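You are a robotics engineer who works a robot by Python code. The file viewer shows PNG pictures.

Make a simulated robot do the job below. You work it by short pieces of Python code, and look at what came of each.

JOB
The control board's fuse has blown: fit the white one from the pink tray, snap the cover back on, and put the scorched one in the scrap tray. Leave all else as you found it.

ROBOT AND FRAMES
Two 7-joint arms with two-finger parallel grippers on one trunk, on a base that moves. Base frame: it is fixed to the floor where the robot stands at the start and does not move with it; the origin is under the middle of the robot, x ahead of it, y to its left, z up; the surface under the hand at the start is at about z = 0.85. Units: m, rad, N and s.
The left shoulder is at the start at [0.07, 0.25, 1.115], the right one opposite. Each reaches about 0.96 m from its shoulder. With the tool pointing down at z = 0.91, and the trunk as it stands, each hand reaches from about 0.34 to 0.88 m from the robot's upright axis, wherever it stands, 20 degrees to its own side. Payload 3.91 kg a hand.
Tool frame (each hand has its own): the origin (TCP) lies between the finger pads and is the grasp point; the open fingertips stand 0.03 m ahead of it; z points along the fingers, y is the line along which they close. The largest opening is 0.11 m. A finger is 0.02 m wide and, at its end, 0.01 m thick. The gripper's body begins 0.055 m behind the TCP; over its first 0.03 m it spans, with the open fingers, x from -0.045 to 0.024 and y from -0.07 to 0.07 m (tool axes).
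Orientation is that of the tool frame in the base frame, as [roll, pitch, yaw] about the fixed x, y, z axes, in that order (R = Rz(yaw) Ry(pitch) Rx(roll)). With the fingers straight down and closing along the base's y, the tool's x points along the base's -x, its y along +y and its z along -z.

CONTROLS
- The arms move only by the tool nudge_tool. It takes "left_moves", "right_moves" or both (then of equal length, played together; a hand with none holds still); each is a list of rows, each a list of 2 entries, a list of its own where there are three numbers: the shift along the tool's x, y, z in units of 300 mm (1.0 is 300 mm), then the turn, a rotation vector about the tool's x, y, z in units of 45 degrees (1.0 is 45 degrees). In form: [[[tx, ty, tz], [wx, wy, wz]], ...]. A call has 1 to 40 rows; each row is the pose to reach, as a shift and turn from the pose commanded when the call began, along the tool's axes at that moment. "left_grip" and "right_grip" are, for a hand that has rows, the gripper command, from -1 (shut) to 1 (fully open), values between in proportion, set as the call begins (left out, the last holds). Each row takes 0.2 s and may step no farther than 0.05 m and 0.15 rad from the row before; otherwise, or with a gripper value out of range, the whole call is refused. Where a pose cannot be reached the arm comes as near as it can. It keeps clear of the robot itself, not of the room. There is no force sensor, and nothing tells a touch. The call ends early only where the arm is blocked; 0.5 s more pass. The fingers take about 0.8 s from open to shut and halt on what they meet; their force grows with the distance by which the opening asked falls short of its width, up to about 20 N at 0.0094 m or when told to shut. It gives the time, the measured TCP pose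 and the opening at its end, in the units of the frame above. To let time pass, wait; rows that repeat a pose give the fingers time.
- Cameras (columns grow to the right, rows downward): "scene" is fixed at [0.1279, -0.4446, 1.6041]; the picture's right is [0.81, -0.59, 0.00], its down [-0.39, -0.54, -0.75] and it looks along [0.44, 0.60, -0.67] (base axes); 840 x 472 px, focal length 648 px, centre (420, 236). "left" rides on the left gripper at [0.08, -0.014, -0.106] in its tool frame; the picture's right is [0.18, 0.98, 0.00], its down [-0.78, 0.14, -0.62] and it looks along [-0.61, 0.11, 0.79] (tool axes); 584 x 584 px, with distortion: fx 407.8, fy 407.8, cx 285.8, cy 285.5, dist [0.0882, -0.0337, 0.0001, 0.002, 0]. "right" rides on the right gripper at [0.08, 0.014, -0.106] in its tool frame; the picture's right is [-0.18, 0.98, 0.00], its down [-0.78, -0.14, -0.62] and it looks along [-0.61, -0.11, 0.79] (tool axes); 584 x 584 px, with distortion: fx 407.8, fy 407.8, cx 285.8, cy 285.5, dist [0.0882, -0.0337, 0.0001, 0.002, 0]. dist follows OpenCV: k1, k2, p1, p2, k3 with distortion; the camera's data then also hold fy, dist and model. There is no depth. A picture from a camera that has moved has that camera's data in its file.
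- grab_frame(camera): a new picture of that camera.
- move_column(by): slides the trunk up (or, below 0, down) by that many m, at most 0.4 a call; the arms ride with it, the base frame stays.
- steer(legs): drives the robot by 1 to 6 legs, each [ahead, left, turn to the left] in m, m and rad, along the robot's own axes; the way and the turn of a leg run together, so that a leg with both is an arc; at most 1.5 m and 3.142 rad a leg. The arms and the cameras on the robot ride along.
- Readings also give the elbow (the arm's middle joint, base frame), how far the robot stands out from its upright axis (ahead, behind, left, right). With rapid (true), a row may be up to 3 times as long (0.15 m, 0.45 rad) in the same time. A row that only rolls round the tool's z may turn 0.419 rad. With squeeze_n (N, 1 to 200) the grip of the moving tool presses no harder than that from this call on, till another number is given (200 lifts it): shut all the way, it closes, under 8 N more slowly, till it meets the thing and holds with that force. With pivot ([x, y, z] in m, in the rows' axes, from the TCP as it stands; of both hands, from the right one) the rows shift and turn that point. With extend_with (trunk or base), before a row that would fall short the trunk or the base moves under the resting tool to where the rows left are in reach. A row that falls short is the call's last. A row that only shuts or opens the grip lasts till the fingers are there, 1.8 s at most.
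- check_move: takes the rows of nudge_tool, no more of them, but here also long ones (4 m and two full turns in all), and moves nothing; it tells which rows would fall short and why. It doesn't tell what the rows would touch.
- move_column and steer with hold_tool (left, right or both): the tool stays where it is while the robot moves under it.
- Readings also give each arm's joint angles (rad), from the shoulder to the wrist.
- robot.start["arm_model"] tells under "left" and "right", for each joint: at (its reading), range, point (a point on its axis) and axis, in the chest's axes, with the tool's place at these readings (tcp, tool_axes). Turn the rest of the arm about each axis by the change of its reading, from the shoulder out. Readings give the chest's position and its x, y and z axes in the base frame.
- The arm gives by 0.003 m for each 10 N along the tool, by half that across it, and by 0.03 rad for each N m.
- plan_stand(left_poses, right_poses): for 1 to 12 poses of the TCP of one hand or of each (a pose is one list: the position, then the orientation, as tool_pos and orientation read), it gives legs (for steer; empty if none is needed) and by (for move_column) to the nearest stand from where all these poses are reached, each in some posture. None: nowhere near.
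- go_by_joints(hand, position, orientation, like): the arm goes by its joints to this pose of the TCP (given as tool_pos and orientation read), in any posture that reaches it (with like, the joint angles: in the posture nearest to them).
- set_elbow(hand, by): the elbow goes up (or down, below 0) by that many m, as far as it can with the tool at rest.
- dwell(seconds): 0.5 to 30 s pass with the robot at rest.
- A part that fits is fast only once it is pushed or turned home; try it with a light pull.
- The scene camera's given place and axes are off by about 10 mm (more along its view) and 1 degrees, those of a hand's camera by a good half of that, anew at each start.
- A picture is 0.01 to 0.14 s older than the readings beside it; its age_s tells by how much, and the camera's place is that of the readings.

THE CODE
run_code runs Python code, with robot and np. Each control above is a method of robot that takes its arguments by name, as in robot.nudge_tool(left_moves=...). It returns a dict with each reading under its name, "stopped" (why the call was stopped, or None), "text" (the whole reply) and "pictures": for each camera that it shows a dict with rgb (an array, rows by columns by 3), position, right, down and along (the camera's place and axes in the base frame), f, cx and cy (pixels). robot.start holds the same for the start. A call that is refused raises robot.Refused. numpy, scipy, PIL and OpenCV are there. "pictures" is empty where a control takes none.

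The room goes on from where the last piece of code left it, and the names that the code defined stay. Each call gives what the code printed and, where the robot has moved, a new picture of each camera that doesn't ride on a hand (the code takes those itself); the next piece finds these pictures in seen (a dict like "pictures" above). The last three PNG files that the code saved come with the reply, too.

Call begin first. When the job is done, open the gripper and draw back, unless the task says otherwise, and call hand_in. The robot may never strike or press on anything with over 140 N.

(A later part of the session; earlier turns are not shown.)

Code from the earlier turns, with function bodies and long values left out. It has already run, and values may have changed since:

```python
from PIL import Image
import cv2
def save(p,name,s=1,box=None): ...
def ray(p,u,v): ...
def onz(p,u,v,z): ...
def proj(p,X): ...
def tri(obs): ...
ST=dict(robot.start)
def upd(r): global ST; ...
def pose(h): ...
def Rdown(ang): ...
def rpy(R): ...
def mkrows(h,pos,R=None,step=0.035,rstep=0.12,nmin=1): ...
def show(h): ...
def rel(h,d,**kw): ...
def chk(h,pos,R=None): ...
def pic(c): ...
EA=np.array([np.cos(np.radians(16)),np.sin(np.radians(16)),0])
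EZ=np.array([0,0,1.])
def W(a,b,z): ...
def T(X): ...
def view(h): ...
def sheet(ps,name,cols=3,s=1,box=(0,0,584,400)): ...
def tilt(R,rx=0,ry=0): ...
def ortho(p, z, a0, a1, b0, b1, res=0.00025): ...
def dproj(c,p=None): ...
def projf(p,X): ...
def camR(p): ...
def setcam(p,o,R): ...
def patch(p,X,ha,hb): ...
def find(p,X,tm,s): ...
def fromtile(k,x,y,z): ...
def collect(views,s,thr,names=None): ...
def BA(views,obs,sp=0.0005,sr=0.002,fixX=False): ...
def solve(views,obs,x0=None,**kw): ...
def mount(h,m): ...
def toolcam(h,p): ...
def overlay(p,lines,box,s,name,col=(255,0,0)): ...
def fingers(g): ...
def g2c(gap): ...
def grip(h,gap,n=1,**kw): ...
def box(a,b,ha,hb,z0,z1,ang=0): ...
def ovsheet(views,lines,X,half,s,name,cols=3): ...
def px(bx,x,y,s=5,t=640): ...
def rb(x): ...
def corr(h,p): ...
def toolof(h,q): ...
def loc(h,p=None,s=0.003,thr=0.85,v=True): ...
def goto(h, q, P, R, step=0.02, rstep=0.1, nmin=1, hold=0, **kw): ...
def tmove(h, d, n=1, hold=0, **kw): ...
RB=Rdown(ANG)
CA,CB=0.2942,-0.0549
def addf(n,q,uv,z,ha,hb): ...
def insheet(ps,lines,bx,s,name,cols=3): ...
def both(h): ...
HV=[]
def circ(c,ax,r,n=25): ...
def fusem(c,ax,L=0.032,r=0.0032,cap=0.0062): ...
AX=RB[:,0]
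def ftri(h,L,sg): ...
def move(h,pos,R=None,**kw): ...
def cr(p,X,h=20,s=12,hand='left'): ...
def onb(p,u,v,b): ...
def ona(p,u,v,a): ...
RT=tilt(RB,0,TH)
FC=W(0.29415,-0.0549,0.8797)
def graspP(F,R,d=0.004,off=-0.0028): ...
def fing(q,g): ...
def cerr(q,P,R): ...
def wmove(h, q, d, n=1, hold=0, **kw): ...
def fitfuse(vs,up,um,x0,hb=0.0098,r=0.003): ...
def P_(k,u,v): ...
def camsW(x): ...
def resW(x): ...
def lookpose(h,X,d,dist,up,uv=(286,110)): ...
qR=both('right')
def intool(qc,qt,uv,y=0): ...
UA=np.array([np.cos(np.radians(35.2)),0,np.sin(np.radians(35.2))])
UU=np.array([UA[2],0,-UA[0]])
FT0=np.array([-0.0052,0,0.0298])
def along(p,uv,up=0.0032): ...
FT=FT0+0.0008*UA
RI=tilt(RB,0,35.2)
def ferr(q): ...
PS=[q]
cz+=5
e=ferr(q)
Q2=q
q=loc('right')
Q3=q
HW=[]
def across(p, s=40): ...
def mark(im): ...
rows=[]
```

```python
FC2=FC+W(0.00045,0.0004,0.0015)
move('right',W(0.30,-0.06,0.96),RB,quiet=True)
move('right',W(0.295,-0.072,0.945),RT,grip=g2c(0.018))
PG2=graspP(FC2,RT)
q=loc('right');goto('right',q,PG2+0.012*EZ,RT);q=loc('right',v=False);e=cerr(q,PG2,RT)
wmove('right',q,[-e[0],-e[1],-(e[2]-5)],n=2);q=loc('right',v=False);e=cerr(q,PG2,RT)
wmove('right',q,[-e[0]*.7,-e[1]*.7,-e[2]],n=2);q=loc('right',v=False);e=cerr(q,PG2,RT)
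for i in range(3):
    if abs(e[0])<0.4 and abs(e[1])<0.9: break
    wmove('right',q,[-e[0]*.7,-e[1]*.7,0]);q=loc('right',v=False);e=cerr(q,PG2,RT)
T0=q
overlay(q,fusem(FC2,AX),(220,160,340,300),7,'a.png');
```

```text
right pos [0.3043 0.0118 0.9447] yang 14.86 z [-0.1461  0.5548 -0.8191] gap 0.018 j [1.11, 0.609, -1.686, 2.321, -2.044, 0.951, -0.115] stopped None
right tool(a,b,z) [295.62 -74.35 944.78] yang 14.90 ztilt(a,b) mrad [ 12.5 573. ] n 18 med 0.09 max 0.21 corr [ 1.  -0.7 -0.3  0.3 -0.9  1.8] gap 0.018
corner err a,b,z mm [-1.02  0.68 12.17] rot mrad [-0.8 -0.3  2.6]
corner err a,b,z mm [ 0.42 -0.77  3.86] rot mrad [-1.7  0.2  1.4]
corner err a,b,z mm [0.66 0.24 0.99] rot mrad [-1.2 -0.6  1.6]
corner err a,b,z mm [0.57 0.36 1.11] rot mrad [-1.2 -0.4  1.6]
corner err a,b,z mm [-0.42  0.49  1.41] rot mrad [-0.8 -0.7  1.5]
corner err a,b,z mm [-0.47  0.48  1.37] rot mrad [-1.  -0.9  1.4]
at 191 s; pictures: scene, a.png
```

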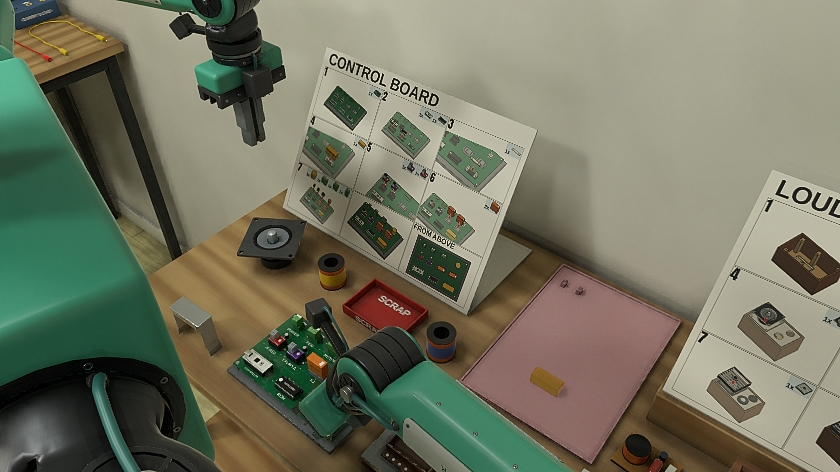

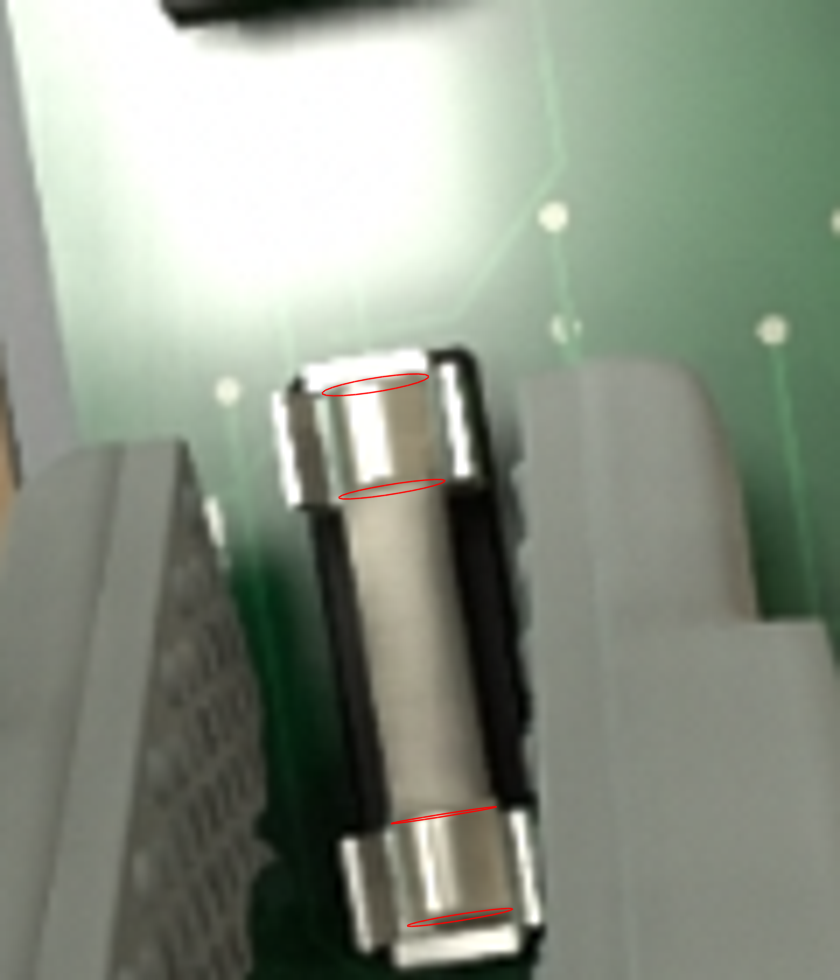

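```python
wmove('right',q,[0.2,0,-1.0]);q=loc('right',v=False);e=cerr(q,PG2,RT)
grip('right',0.0,squeeze_n=1);upd(robot.dwell(seconds=1.0));q=loc('right',v=False);e=cerr(q,PG2,RT);print(ST['right_finger_gap']);PS=[q]
for dz in (1.5,1.5,1.5,1.5):
    wmove('right',q,[0,0,dz],n=3);q=loc('right',v=False);print('gap',ST['right_finger_gap'],end=' ');e=cerr(q,PG2,RT);PS.append(q)
insheet(PS,fusem(FC2,AX),(245,190,315,260),7,'a.png',cols=3)
```

```text
corner err a,b,z mm [-0.19 -0.12  0.27] rot mrad [-1.2 -0.8  1.3]
gap 0.006 None
corner err a,b,z mm [-0.42 -0.27  0.31] rot mrad [-3.2  3.1  1.6]
0.006
gap 0.006 corner err a,b,z mm [ 0.16 -0.34  1.79] rot mrad [-2.2  3.1  1.8]
gap 0.006 corner err a,b,z mm [-0.62 -0.19  2.97] rot mrad [-1.8  3.1  2. ]
gap 0.006 corner err a,b,z mm [-0.39  0.33  4.93] rot mrad [-2.5  3.3  1.9]
gap 0.006 corner err a,b,z mm [-0.38 -0.46  6.53] rot mrad [-3.5  3.4  1.6]
at 197 s; pictures: scene, a.png
```

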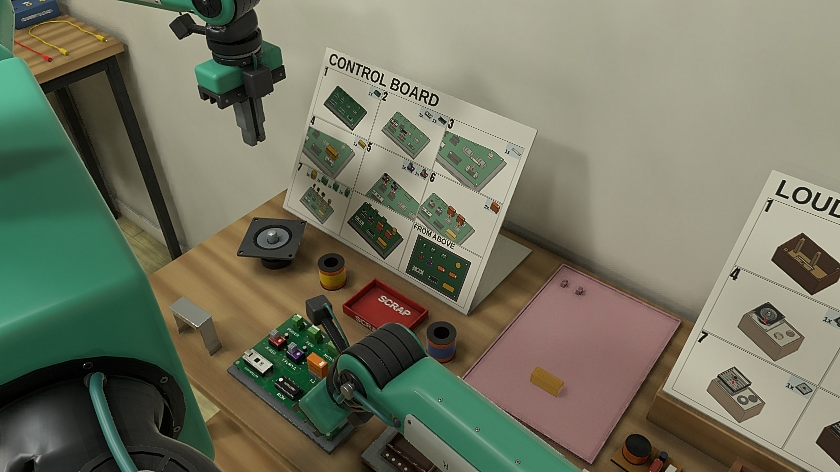

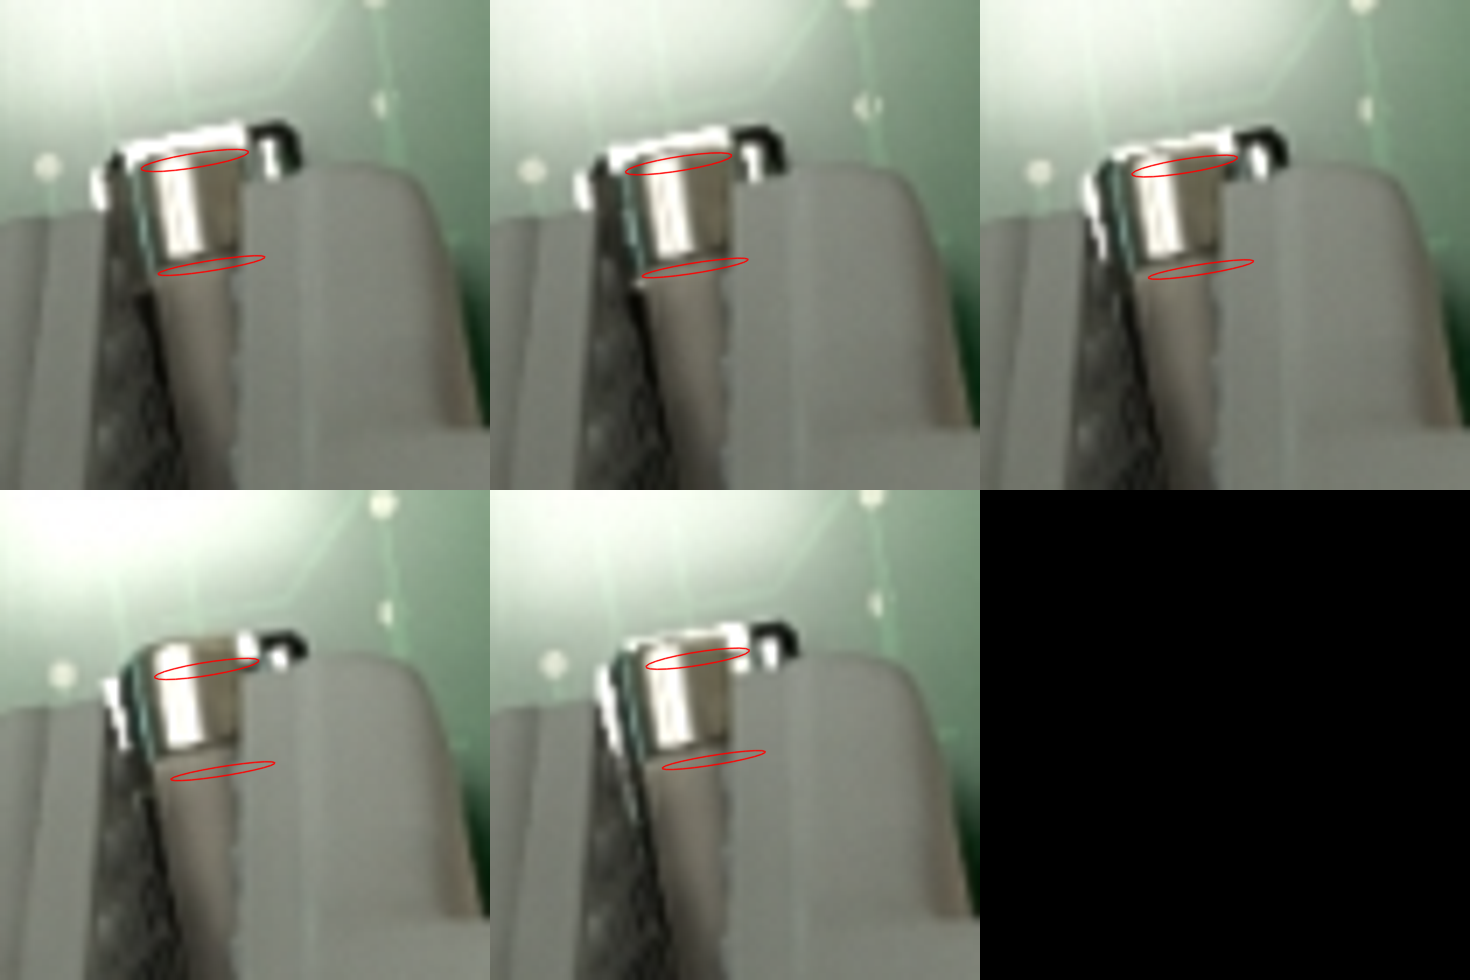

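```python
QT=PS[0]
grip('right',0.0,squeeze_n=18);upd(robot.dwell(seconds=0.6))
q=loc('right',v=False);wmove('right',q,[0,0,25],n=3);q=loc('right')
FT2=QT['R'].T@(FC+W(0.0,0.0005,0.0015)-QT['P']);print('FT',FT*1000,'FT2',FT2*1000,'along',(FT2-FT0)@UA*1000,'up',(FT2-FT0)@UU*1000)
wmove('right',q,[0,-25,15],n=3);qh=loc('right')
insheet([qR,qh],[],(245,195,305,295),10,'a.png',cols=2)
```

```text
gap 0.0051 None
right tool(a,b,z) [294.56 -68.27 939.08] yang 15.37 ztilt(a,b) mrad [  6.3 572.4] n 16 med 0.09 max 0.16 corr [ 1.5 -0.9 -0.2  1.  -0.2 -0.1] gap 0.0051
FT [-4.5463  0.     30.2611] FT2 [-5.2903 -0.0434 30.3805] along 0.26084836432733205 up -0.5264264063145802
right tool(a,b,z) [293.82 -93.37 955.05] yang 15.40 ztilt(a,b) mrad [  6.1 573.4] n 14 med 0.10 max 0.24 corr [ 1.1 -0.5 -0.1  0.9 -0.9 -0.9] gap 0.0051
at 200 s; pictures: scene, a.png
```

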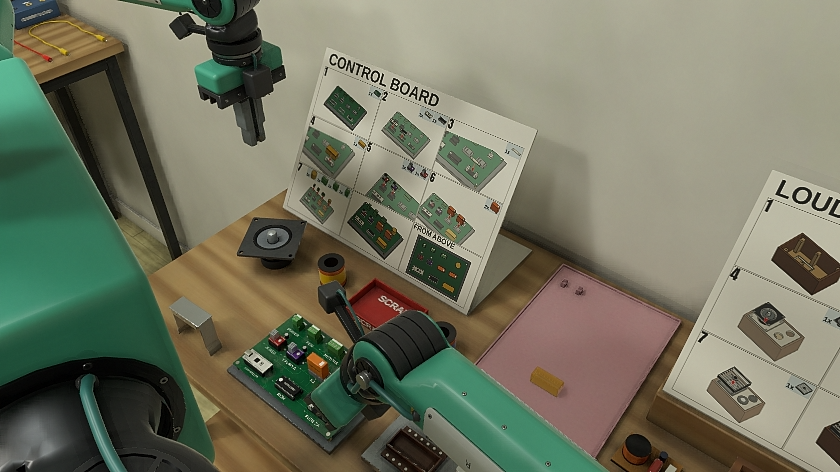

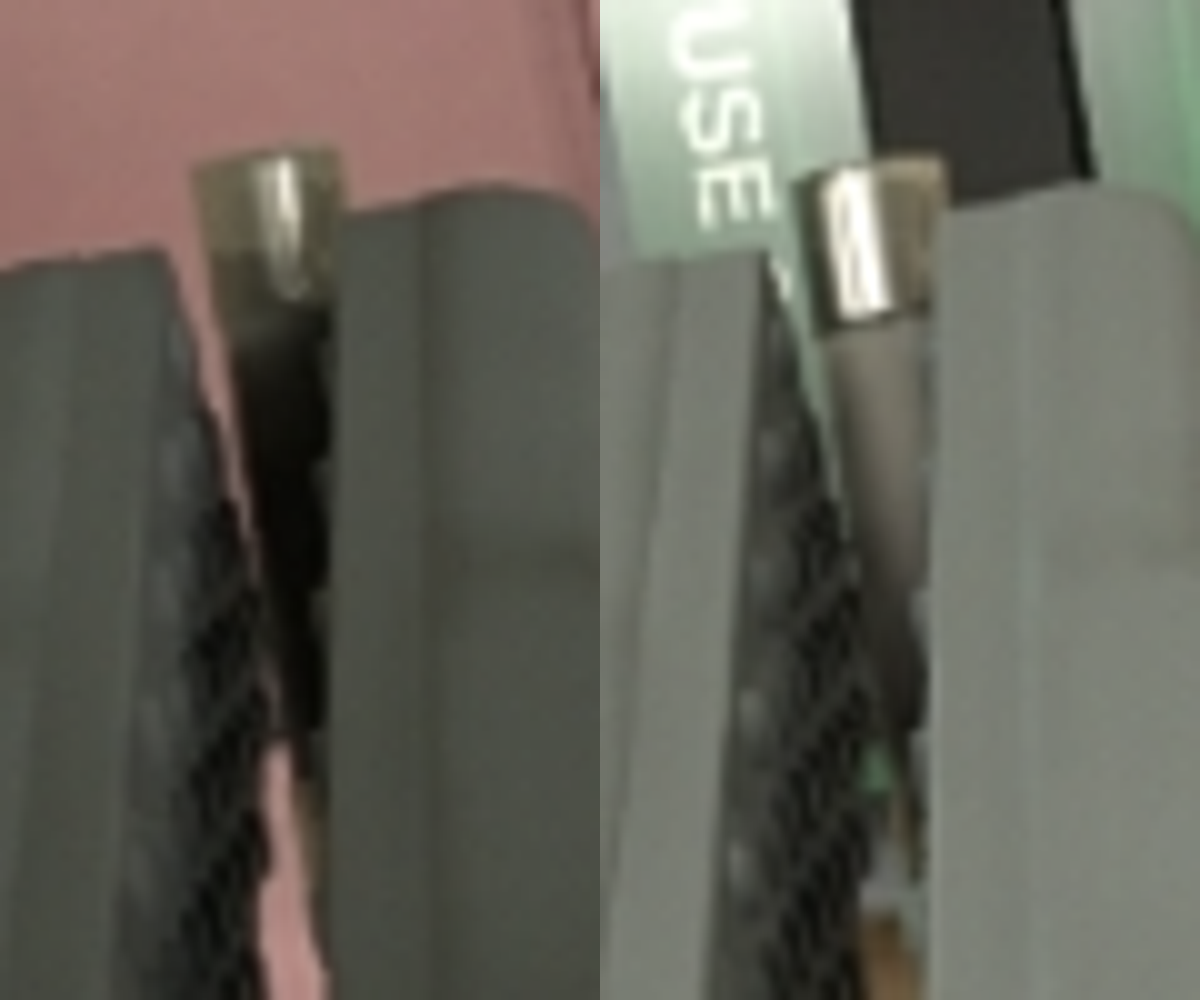

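```python
FS=FC+W(0.00005,-0.00005,0.00155);FT=FT2*np.array([1,0,1]);PI=FS-RI@FT
def ferr(q,v=True):
    e=T(q['P']+q['R']@FT-FS)*1000;u=T(q['R']@UA)
    if v: print('  fuse err a,b,z',np.round(e,2),'yaw err %.2f'%(np.degrees(np.arctan2(-u[0],u[1]))+0.7),'pitch %.2f'%np.degrees(np.arcsin(u[2])),'gap',ST['right_finger_gap'])
    return e
q=qh;goto('right',q,PI+0.014*EZ,RI);q=loc('right',v=False);e=ferr(q)
wmove('right',q,[-e[0],-e[1],-(e[2]-8)],n=3);q=loc('right',v=False);e=ferr(q)
wmove('right',q,[-e[0]*.6,-e[1]*.6,-(e[2]-5.5)],n=2);q=loc('right',v=False);e=ferr(q)
PS=[q]
for i in range(3):
    wmove('right',q,[-e[0]*.5,-e[1]*.5,-1.0],n=2);q=loc('right',v=False);e=ferr(q);PS.append(q)
insheet(PS,fusem(FS,AX),(245,190,315,260),7,'a.png',cols=4)
```

```text
fuse err a,b,z [ 0.    0.67 13.59] yaw err 0.10 pitch -0.23 gap 0.0051
  fuse err a,b,z [0.74 0.61 8.6 ] yaw err 0.08 pitch -0.25 gap 0.0051
  fuse err a,b,z [-0.04  0.45  5.81] yaw err 0.07 pitch -0.25 gap 0.0051
  fuse err a,b,z [ 0.14 -0.45  4.37] yaw err 0.07 pitch -0.23 gap 0.0051
  fuse err a,b,z [-0.36 -0.11  3.23] yaw err 0.09 pitch -0.24 gap 0.0051
  fuse err a,b,z [-0.03 -0.26  2.48] yaw err 0.08 pitch -0.21 gap 0.0051
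at 204 s; pictures: scene, a.png
```

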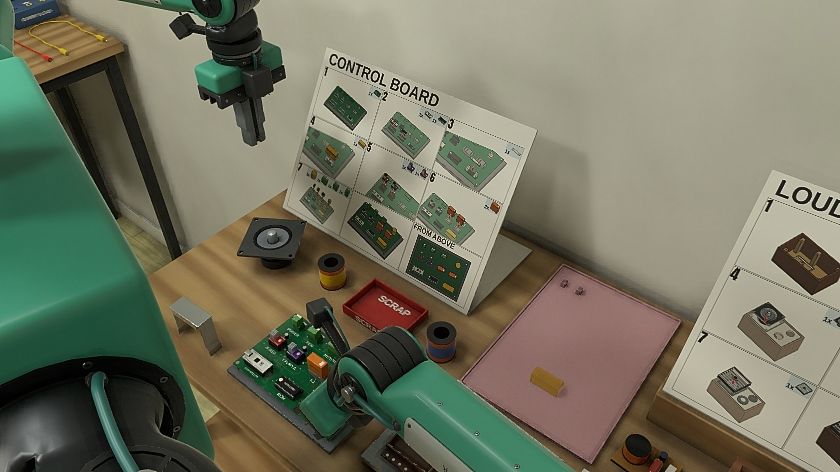

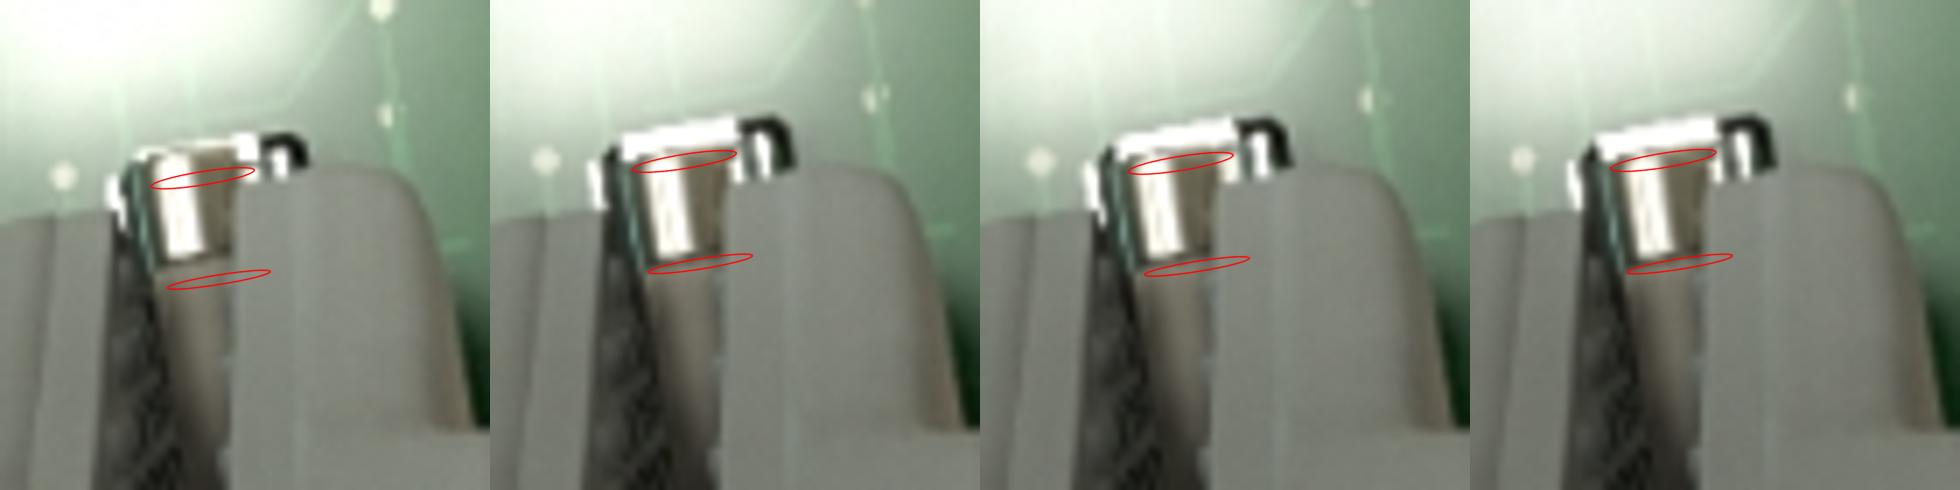

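```python
cz=e[2];PS=[q]
for i in range(8):
    wmove('right',q,[0,0.1 if i==0 else 0,-1.0],n=2);cz-=1;q=loc('right',v=False);print('cmd %.1f'%cz,end='');e=ferr(q);PS.append(q)
insheet(PS[1:],fusem(FS,AX),(245,190,315,260),7,'a.png',cols=4)
```

```text
cmd 1.5  fuse err a,b,z [0.22 0.28 1.41] yaw err 0.08 pitch -0.23 gap 0.0051
cmd 0.5  fuse err a,b,z [-0.1  -0.22 -0.52] yaw err 0.08 pitch -0.17 gap 0.0051
cmd -0.5  fuse err a,b,z [-0.05 -0.18 -0.52] yaw err 0.12 pitch -0.12 gap 0.0051
cmd -1.5  fuse err a,b,z [-0.09 -0.13 -0.23] yaw err 0.08 pitch 0.05 gap 0.0051
cmd -2.5  fuse err a,b,z [-0.08 -0.13 -0.26] yaw err 0.12 pitch 0.16 gap 0.0051
cmd -3.5  fuse err a,b,z [-0.08 -0.16 -0.21] yaw err 0.18 pitch 0.26 gap 0.0051
cmd -4.5  fuse err a,b,z [-0.05 -0.17 -0.2 ] yaw err 0.22 pitch 0.31 gap 0.0051
cmd -5.5  fuse err a,b,z [-0.06 -0.15 -0.32] yaw err 0.25 pitch 0.40 gap 0.0051
at 209 s; pictures: scene, a.png
```

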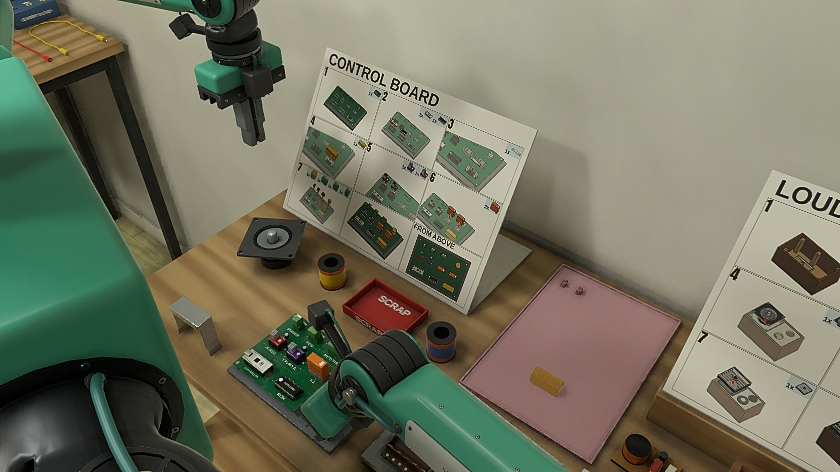

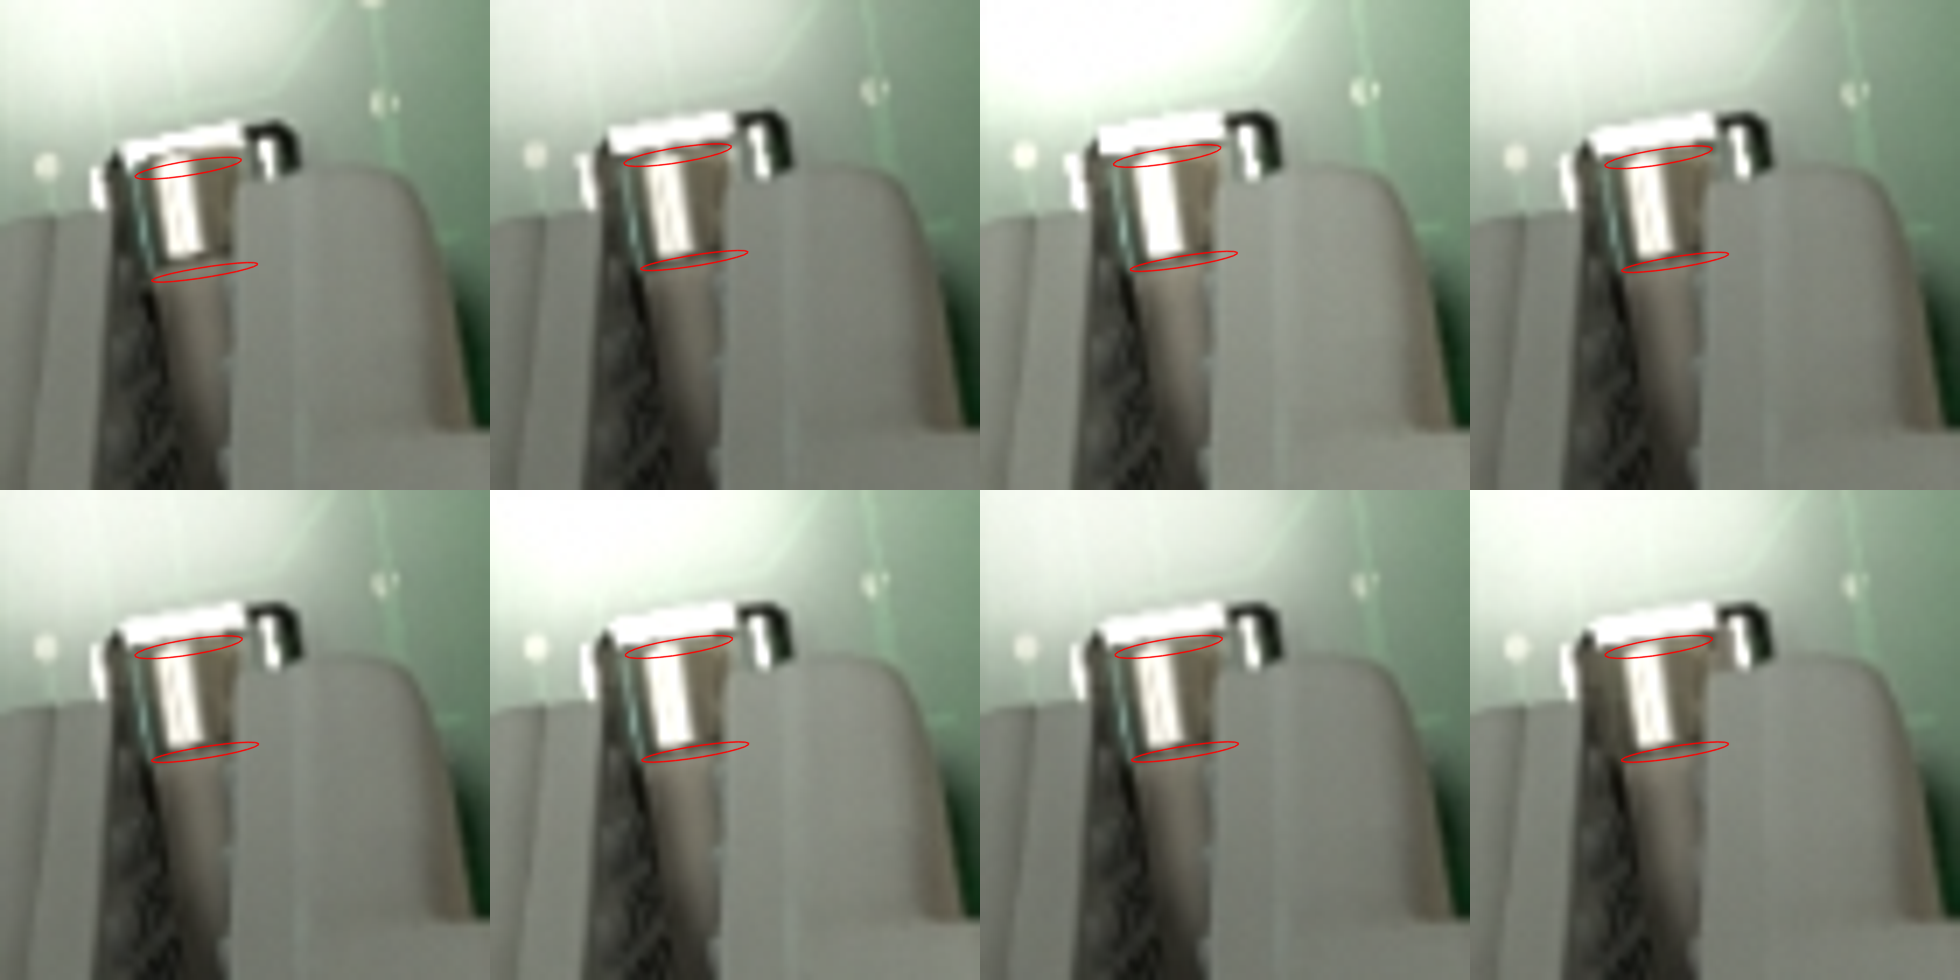

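```python
wmove('right',q,[0,0,4.6],n=3);q=loc('right',v=False);e=ferr(q)
grip('right',0.016);q=loc('right',v=False);e=ferr(q);T0=q
for i in range(3):
    if abs(e[0])<0.35 and abs(e[1])<0.8 and abs(e[2])<0.8: break
    wmove('right',q,[-e[0]*.7,-e[1]*.7,-e[2]*.7]);q=loc('right',v=False);e=ferr(q)
grip('right',0.0,squeeze_n=1);upd(robot.dwell(seconds=1.0));q=loc('right',v=False);e=ferr(q);PS=[q]
for dz in (1.5,1.5,1.5,1.5):
    wmove('right',q,[0,0,dz],n=3);q=loc('right',v=False);e=ferr(q);PS.append(q)
    if ST['right_finger_gap']<0.0052: break
grip('right',0.016) if ST['right_finger_gap']<0.0056 else None
PS.append(loc('right',v=False))
insheet(PS,fusem(FS,AX),(245,190,315,260),7,'a.png',cols=3)
```

```text
fuse err a,b,z [-0.05 -0.11 -0.23] yaw err 0.18 pitch 0.20 gap 0.0051
gap 0.0163 None
  fuse err a,b,z [ 0.58 -0.29 -1.89] yaw err 0.16 pitch 0.12 gap 0.0163
  fuse err a,b,z [ 0.04  0.58 -0.38] yaw err 0.15 pitch 0.08 gap 0.0163
gap 0.0058 None
  fuse err a,b,z [-0.03  0.39 -0.3 ] yaw err 0.27 pitch -0.02 gap 0.0059
  fuse err a,b,z [-0.05  0.37 -0.07] yaw err 0.23 pitch -0.22 gap 0.0062
  fuse err a,b,z [-0.45  0.02  3.63] yaw err 0.23 pitch -0.04 gap 0.006
  fuse err a,b,z [-0.1   0.77  4.45] yaw err 0.25 pitch -0.07 gap 0.006
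  fuse err a,b,z [-0.06  0.    5.19] yaw err 0.22 pitch -0.07 gap 0.006
at 217 s; pictures: scene, a.png
```

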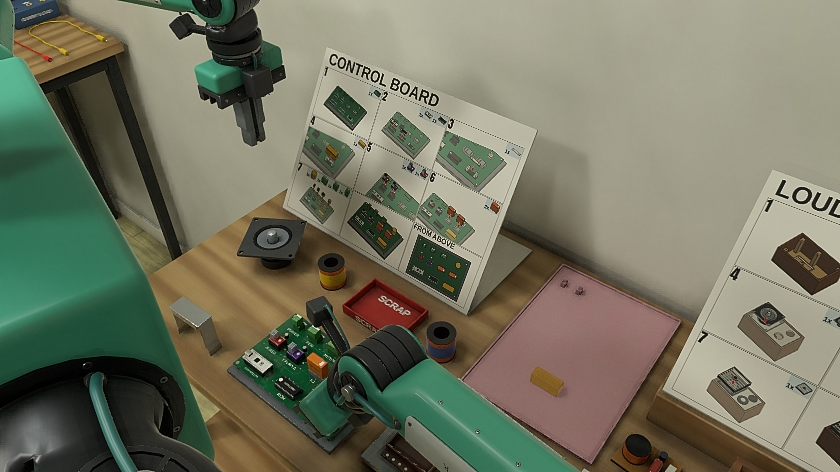

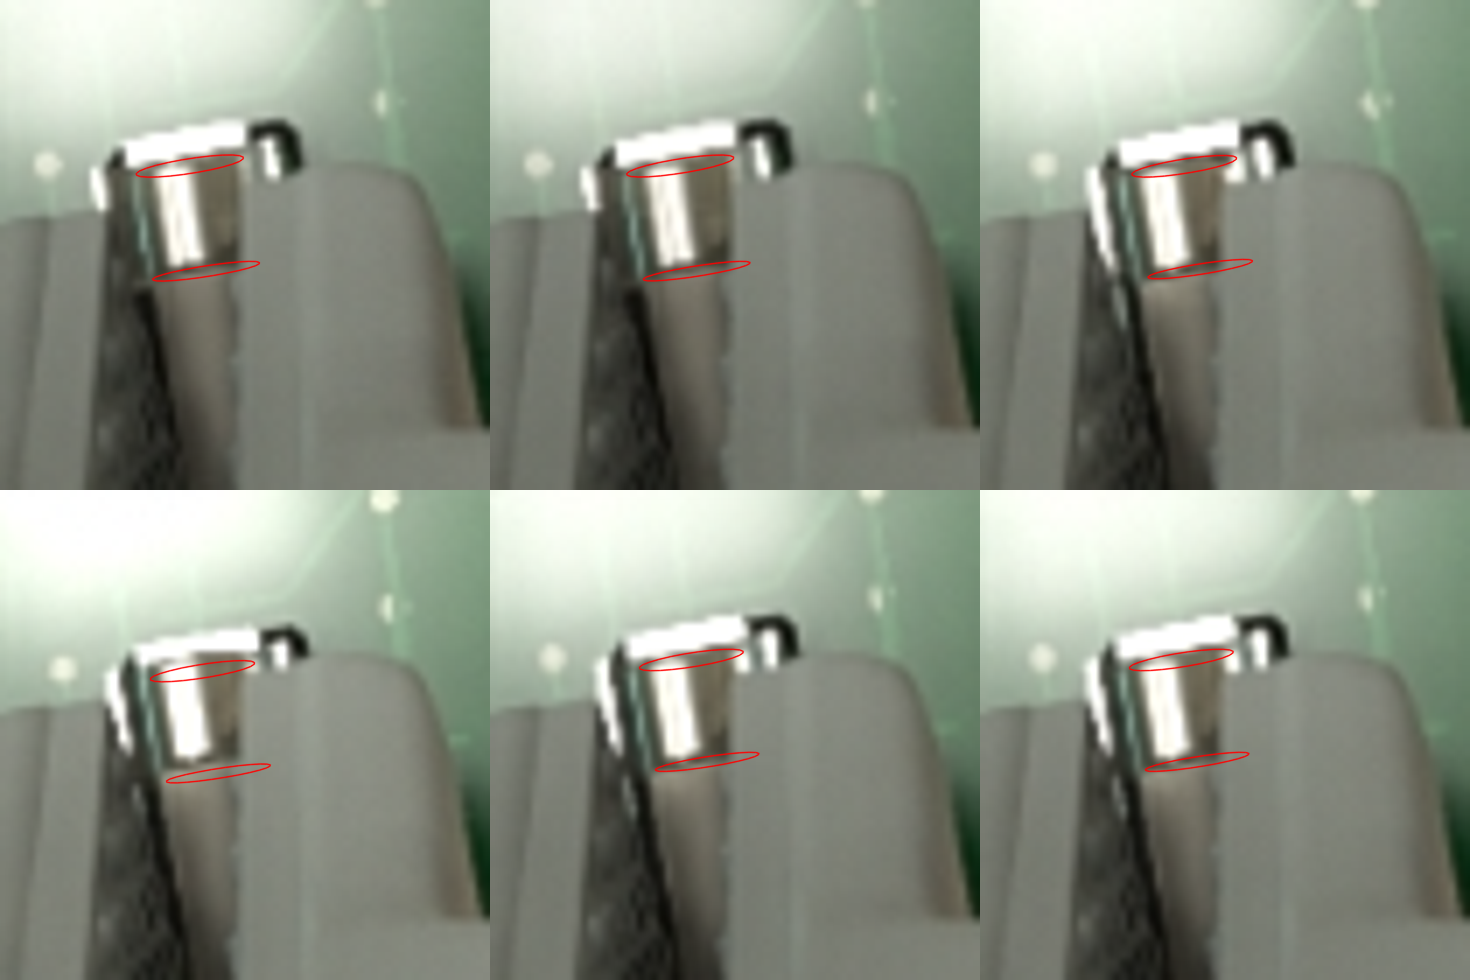

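```python
PS=[]
for i in range(6):
    wmove('right',q,[-e[0]*.5,-e[1]*.5,-1.0],n=2);q=loc('right',v=False);e=ferr(q);PS.append(q)
    if e[2]<0.1: break
grip('right',0.018);q=loc('right',v=False);e=ferr(q);PS.append(q)
insheet(PS,fusem(FS,AX),(245,190,315,260),7,'a.png',cols=4)
ia,_,_=across(HV[1]);ib,_,_=across(q);Image.fromarray(np.hstack([mark(ia),mark(ib)])).save('b.png')
```

```text
fuse err a,b,z [ 0.03 -0.01  5.16] yaw err 0.22 pitch -0.07 gap 0.006
  fuse err a,b,z [ 0.32 -0.34  4.12] yaw err 0.24 pitch -0.02 gap 0.006
  fuse err a,b,z [-0.12  0.34  3.18] yaw err 0.24 pitch -0.08 gap 0.006
  fuse err a,b,z [0.33 0.27 2.47] yaw err 0.25 pitch -0.03 gap 0.006
  fuse err a,b,z [-0.45  0.43  1.68] yaw err 0.24 pitch -0.04 gap 0.006
  fuse err a,b,z [-0.27  0.37  0.73] yaw err 0.25 pitch 0.00 gap 0.006
gap 0.0181 None
  fuse err a,b,z [ 0.3   0.19 -0.1 ] yaw err 0.25 pitch -0.04 gap 0.0181
at 221 s; pictures: scene, a.png, b.png
```

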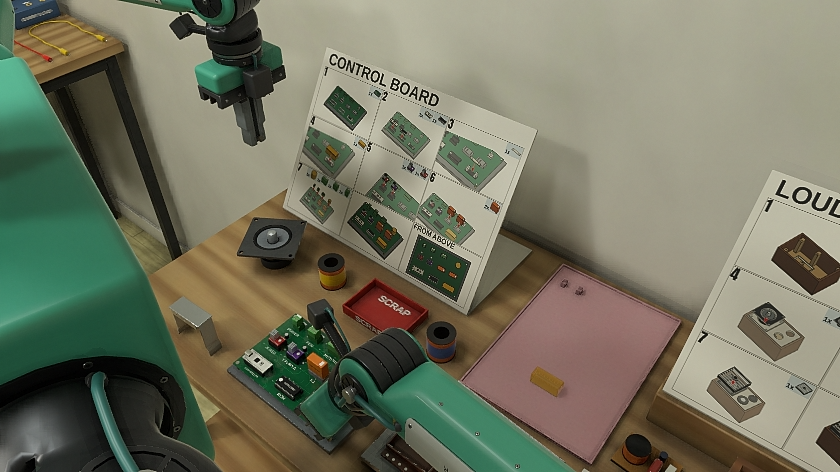

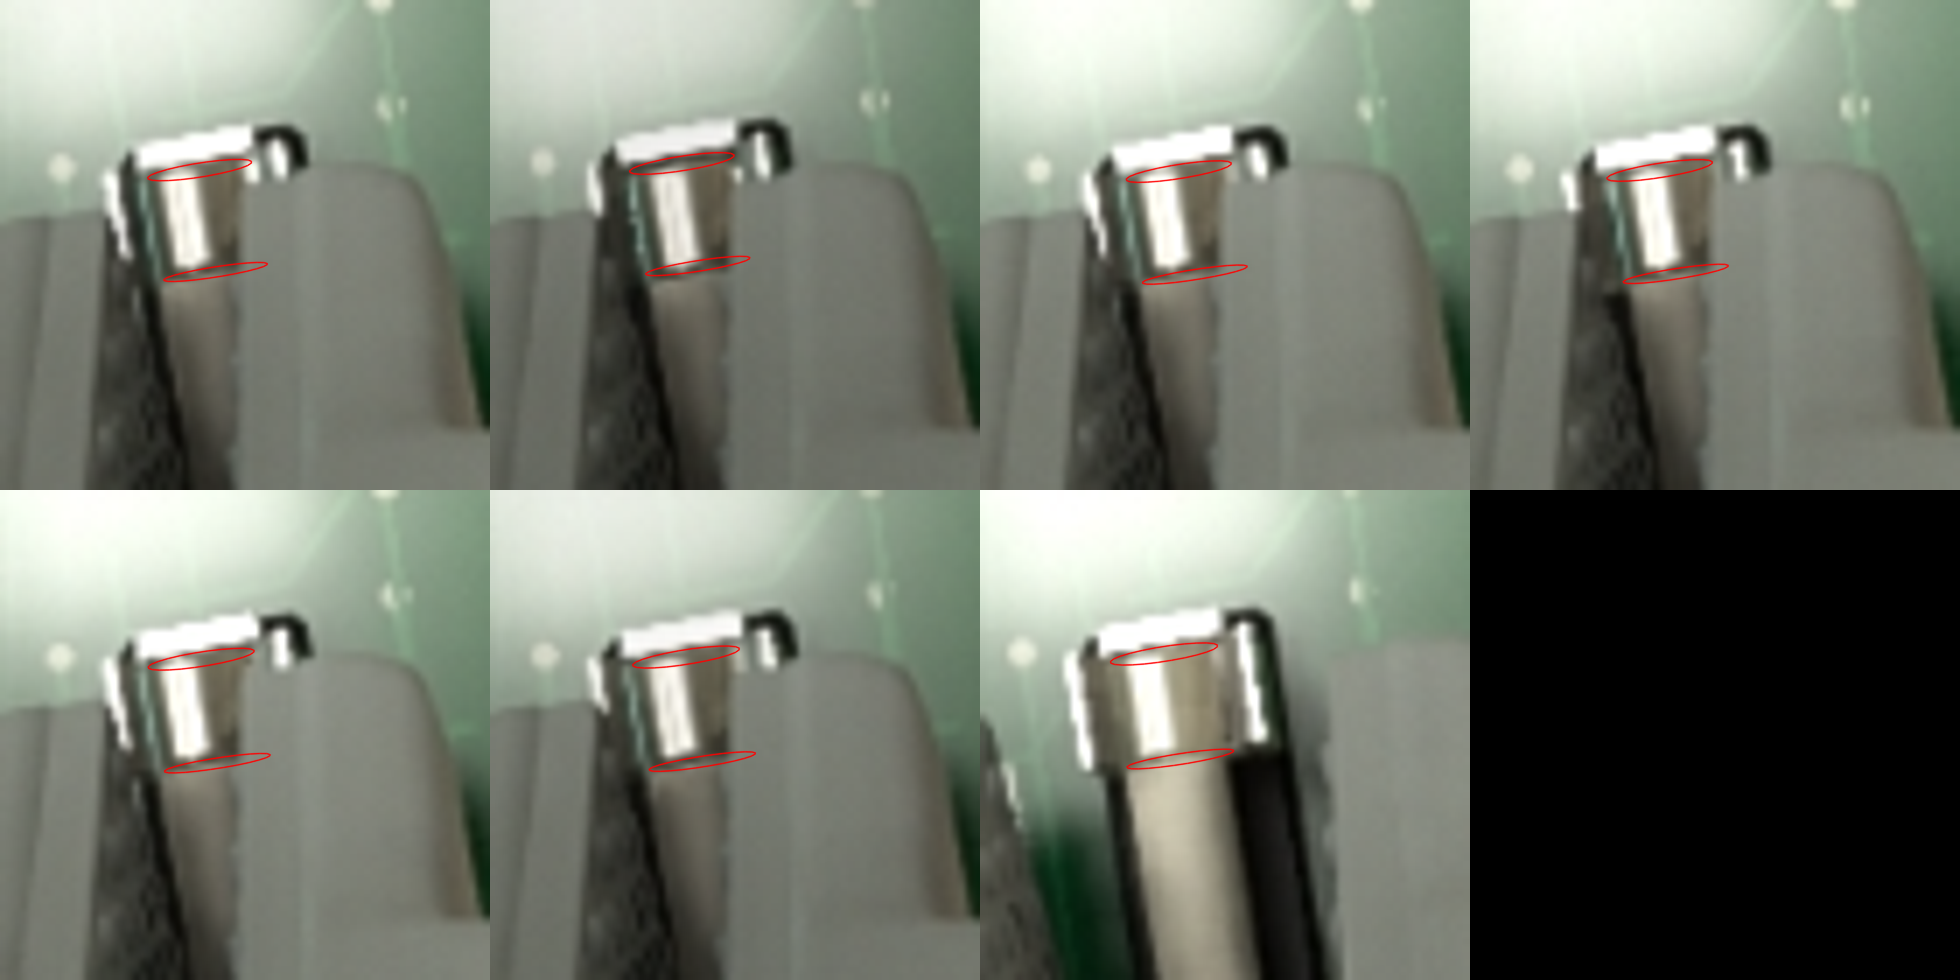

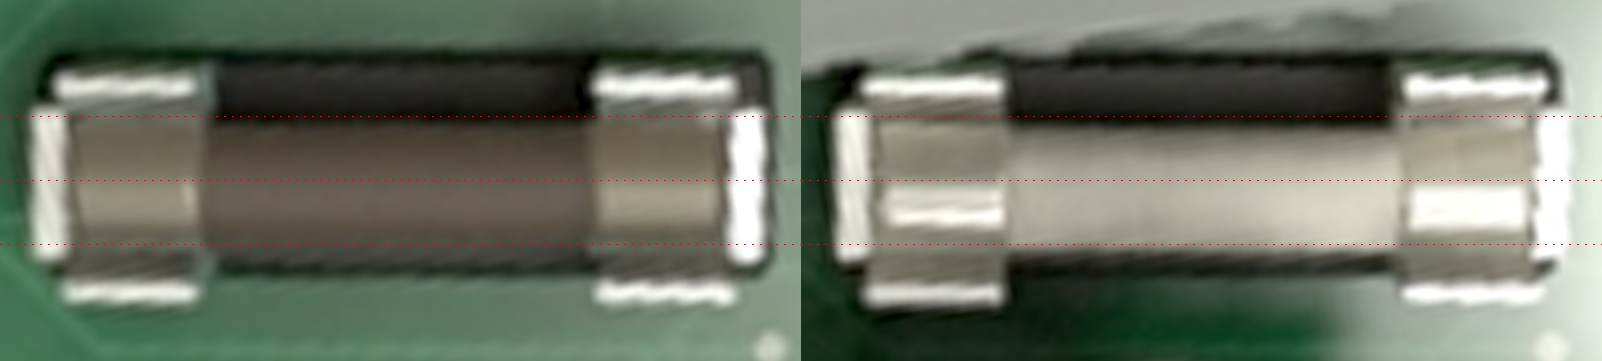

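```python
grip('right',0.0,squeeze_n=18);q=loc('right',v=False);e=ferr(q);QT=q
for dz in (1.5,1.5,2):
    wmove('right',q,[0,0,dz],n=2);q=loc('right',v=False);e=ferr(q)
wmove('right',q,[0,0,20],n=3);q=loc('right',v=False)
FT3=QT['R'].T@(FS-QT['P']);print('FT',FT*1000,'FT3',FT3*1000,'along',(FT3-FT0)@UA*1000,'up',(FT3-FT0)@UU*1000)
wmove('right',q,[0,-25,15],n=3);qh2=loc('right')
insheet([qh,qh2],[],(245,195,305,295),10,'a.png',cols=2)
```

```text
gap 0.0051 None
  fuse err a,b,z [-0.18  0.74  0.01] yaw err 0.29 pitch -0.10 gap 0.0051
  fuse err a,b,z [0.31 0.62 1.32] yaw err 0.27 pitch -0.11 gap 0.0051
  fuse err a,b,z [ 0.49 -0.31  3.97] yaw err 0.27 pitch -0.12 gap 0.0051
  fuse err a,b,z [-0.29  0.14  5.31] yaw err 0.25 pitch -0.14 gap 0.0051
FT [-5.2903 -0.     30.3805] FT3 [-5.8991  0.1853 29.9681] along -0.4744252000209134 up -0.540333840061166
right tool(a,b,z) [294.34 -93.48 949.95] yang 15.56 ztilt(a,b) mrad [  0.3 574.6] n 14 med 0.08 max 0.25 corr [ 0.4 -1.6  0.4  0.9 -1.2  0. ] gap 0.0051
at 225 s; pictures: scene, a.png
```

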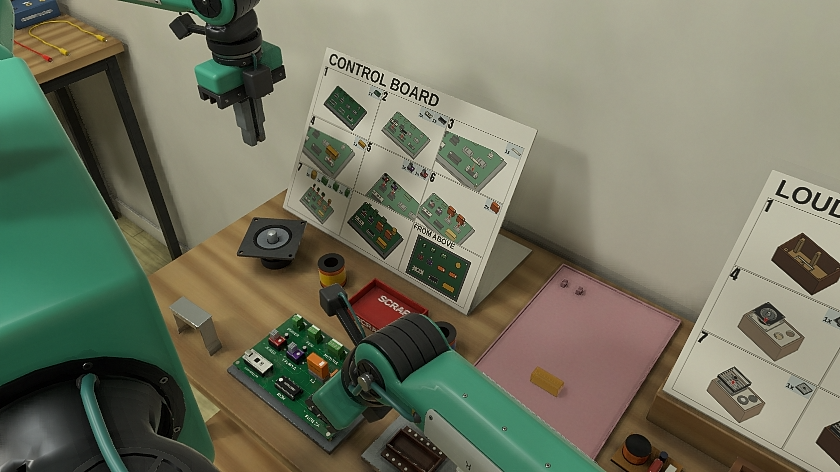

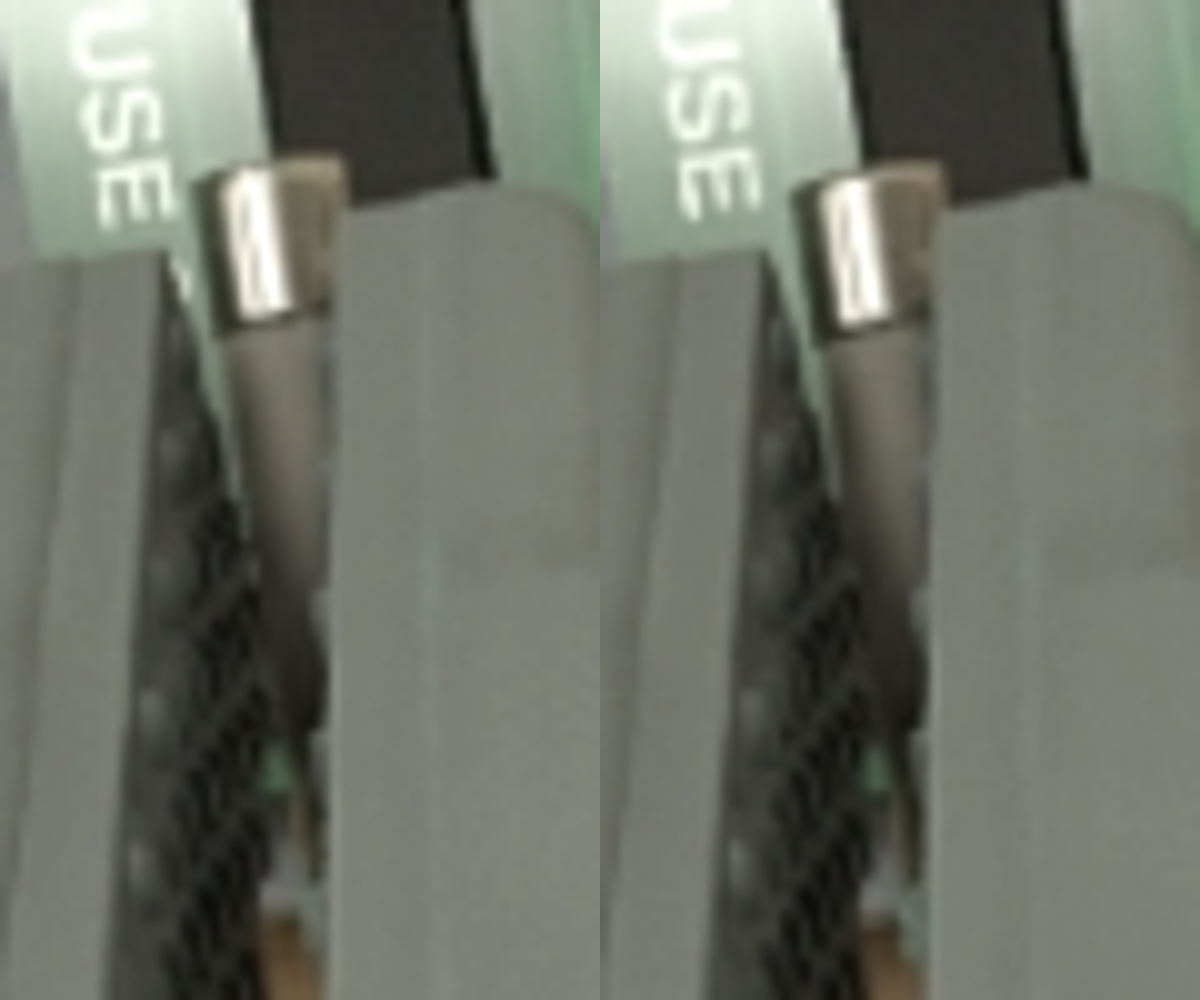

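```python
FT=FT0+0.00004*UA-0.00053*UU;FS=FS+W(-0.00007,-0.00015,-0.0002);PI=FS-RI@FT
q=qh2;goto('right',q,PI+0.014*EZ,RI);q=loc('right',v=False);e=ferr(q)
wmove('right',q,[-e[0],-e[1],-(e[2]-8)],n=3);q=loc('right',v=False);e=ferr(q)
wmove('right',q,[-e[0]*.6,-e[1]*.6,-(e[2]-5.5)],n=2);q=loc('right',v=False);e=ferr(q)
PS=[q]
for i in range(3):
    wmove('right',q,[-e[0]*.5,-e[1]*.5,-1.0],n=2);q=loc('right',v=False);e=ferr(q);PS.append(q)
insheet(PS,fusem(FS,AX),(245,190,315,260),7,'a.png',cols=4)
```

```text
fuse err a,b,z [-0.06  0.34 13.52] yaw err -0.22 pitch 0.15 gap 0.0051
  fuse err a,b,z [-0.27  0.34  7.02] yaw err -0.23 pitch 0.19 gap 0.0051
  fuse err a,b,z [-0.13 -0.47  6.61] yaw err -0.22 pitch 0.17 gap 0.0051
  fuse err a,b,z [-0.56 -0.65  5.46] yaw err -0.23 pitch 0.20 gap 0.0051
  fuse err a,b,z [-0.05  0.28  4.24] yaw err -0.24 pitch 0.17 gap 0.0051
  fuse err a,b,z [0.2  0.22 3.59] yaw err -0.24 pitch 0.18 gap 0.0051
at 230 s; pictures: scene, a.png
```

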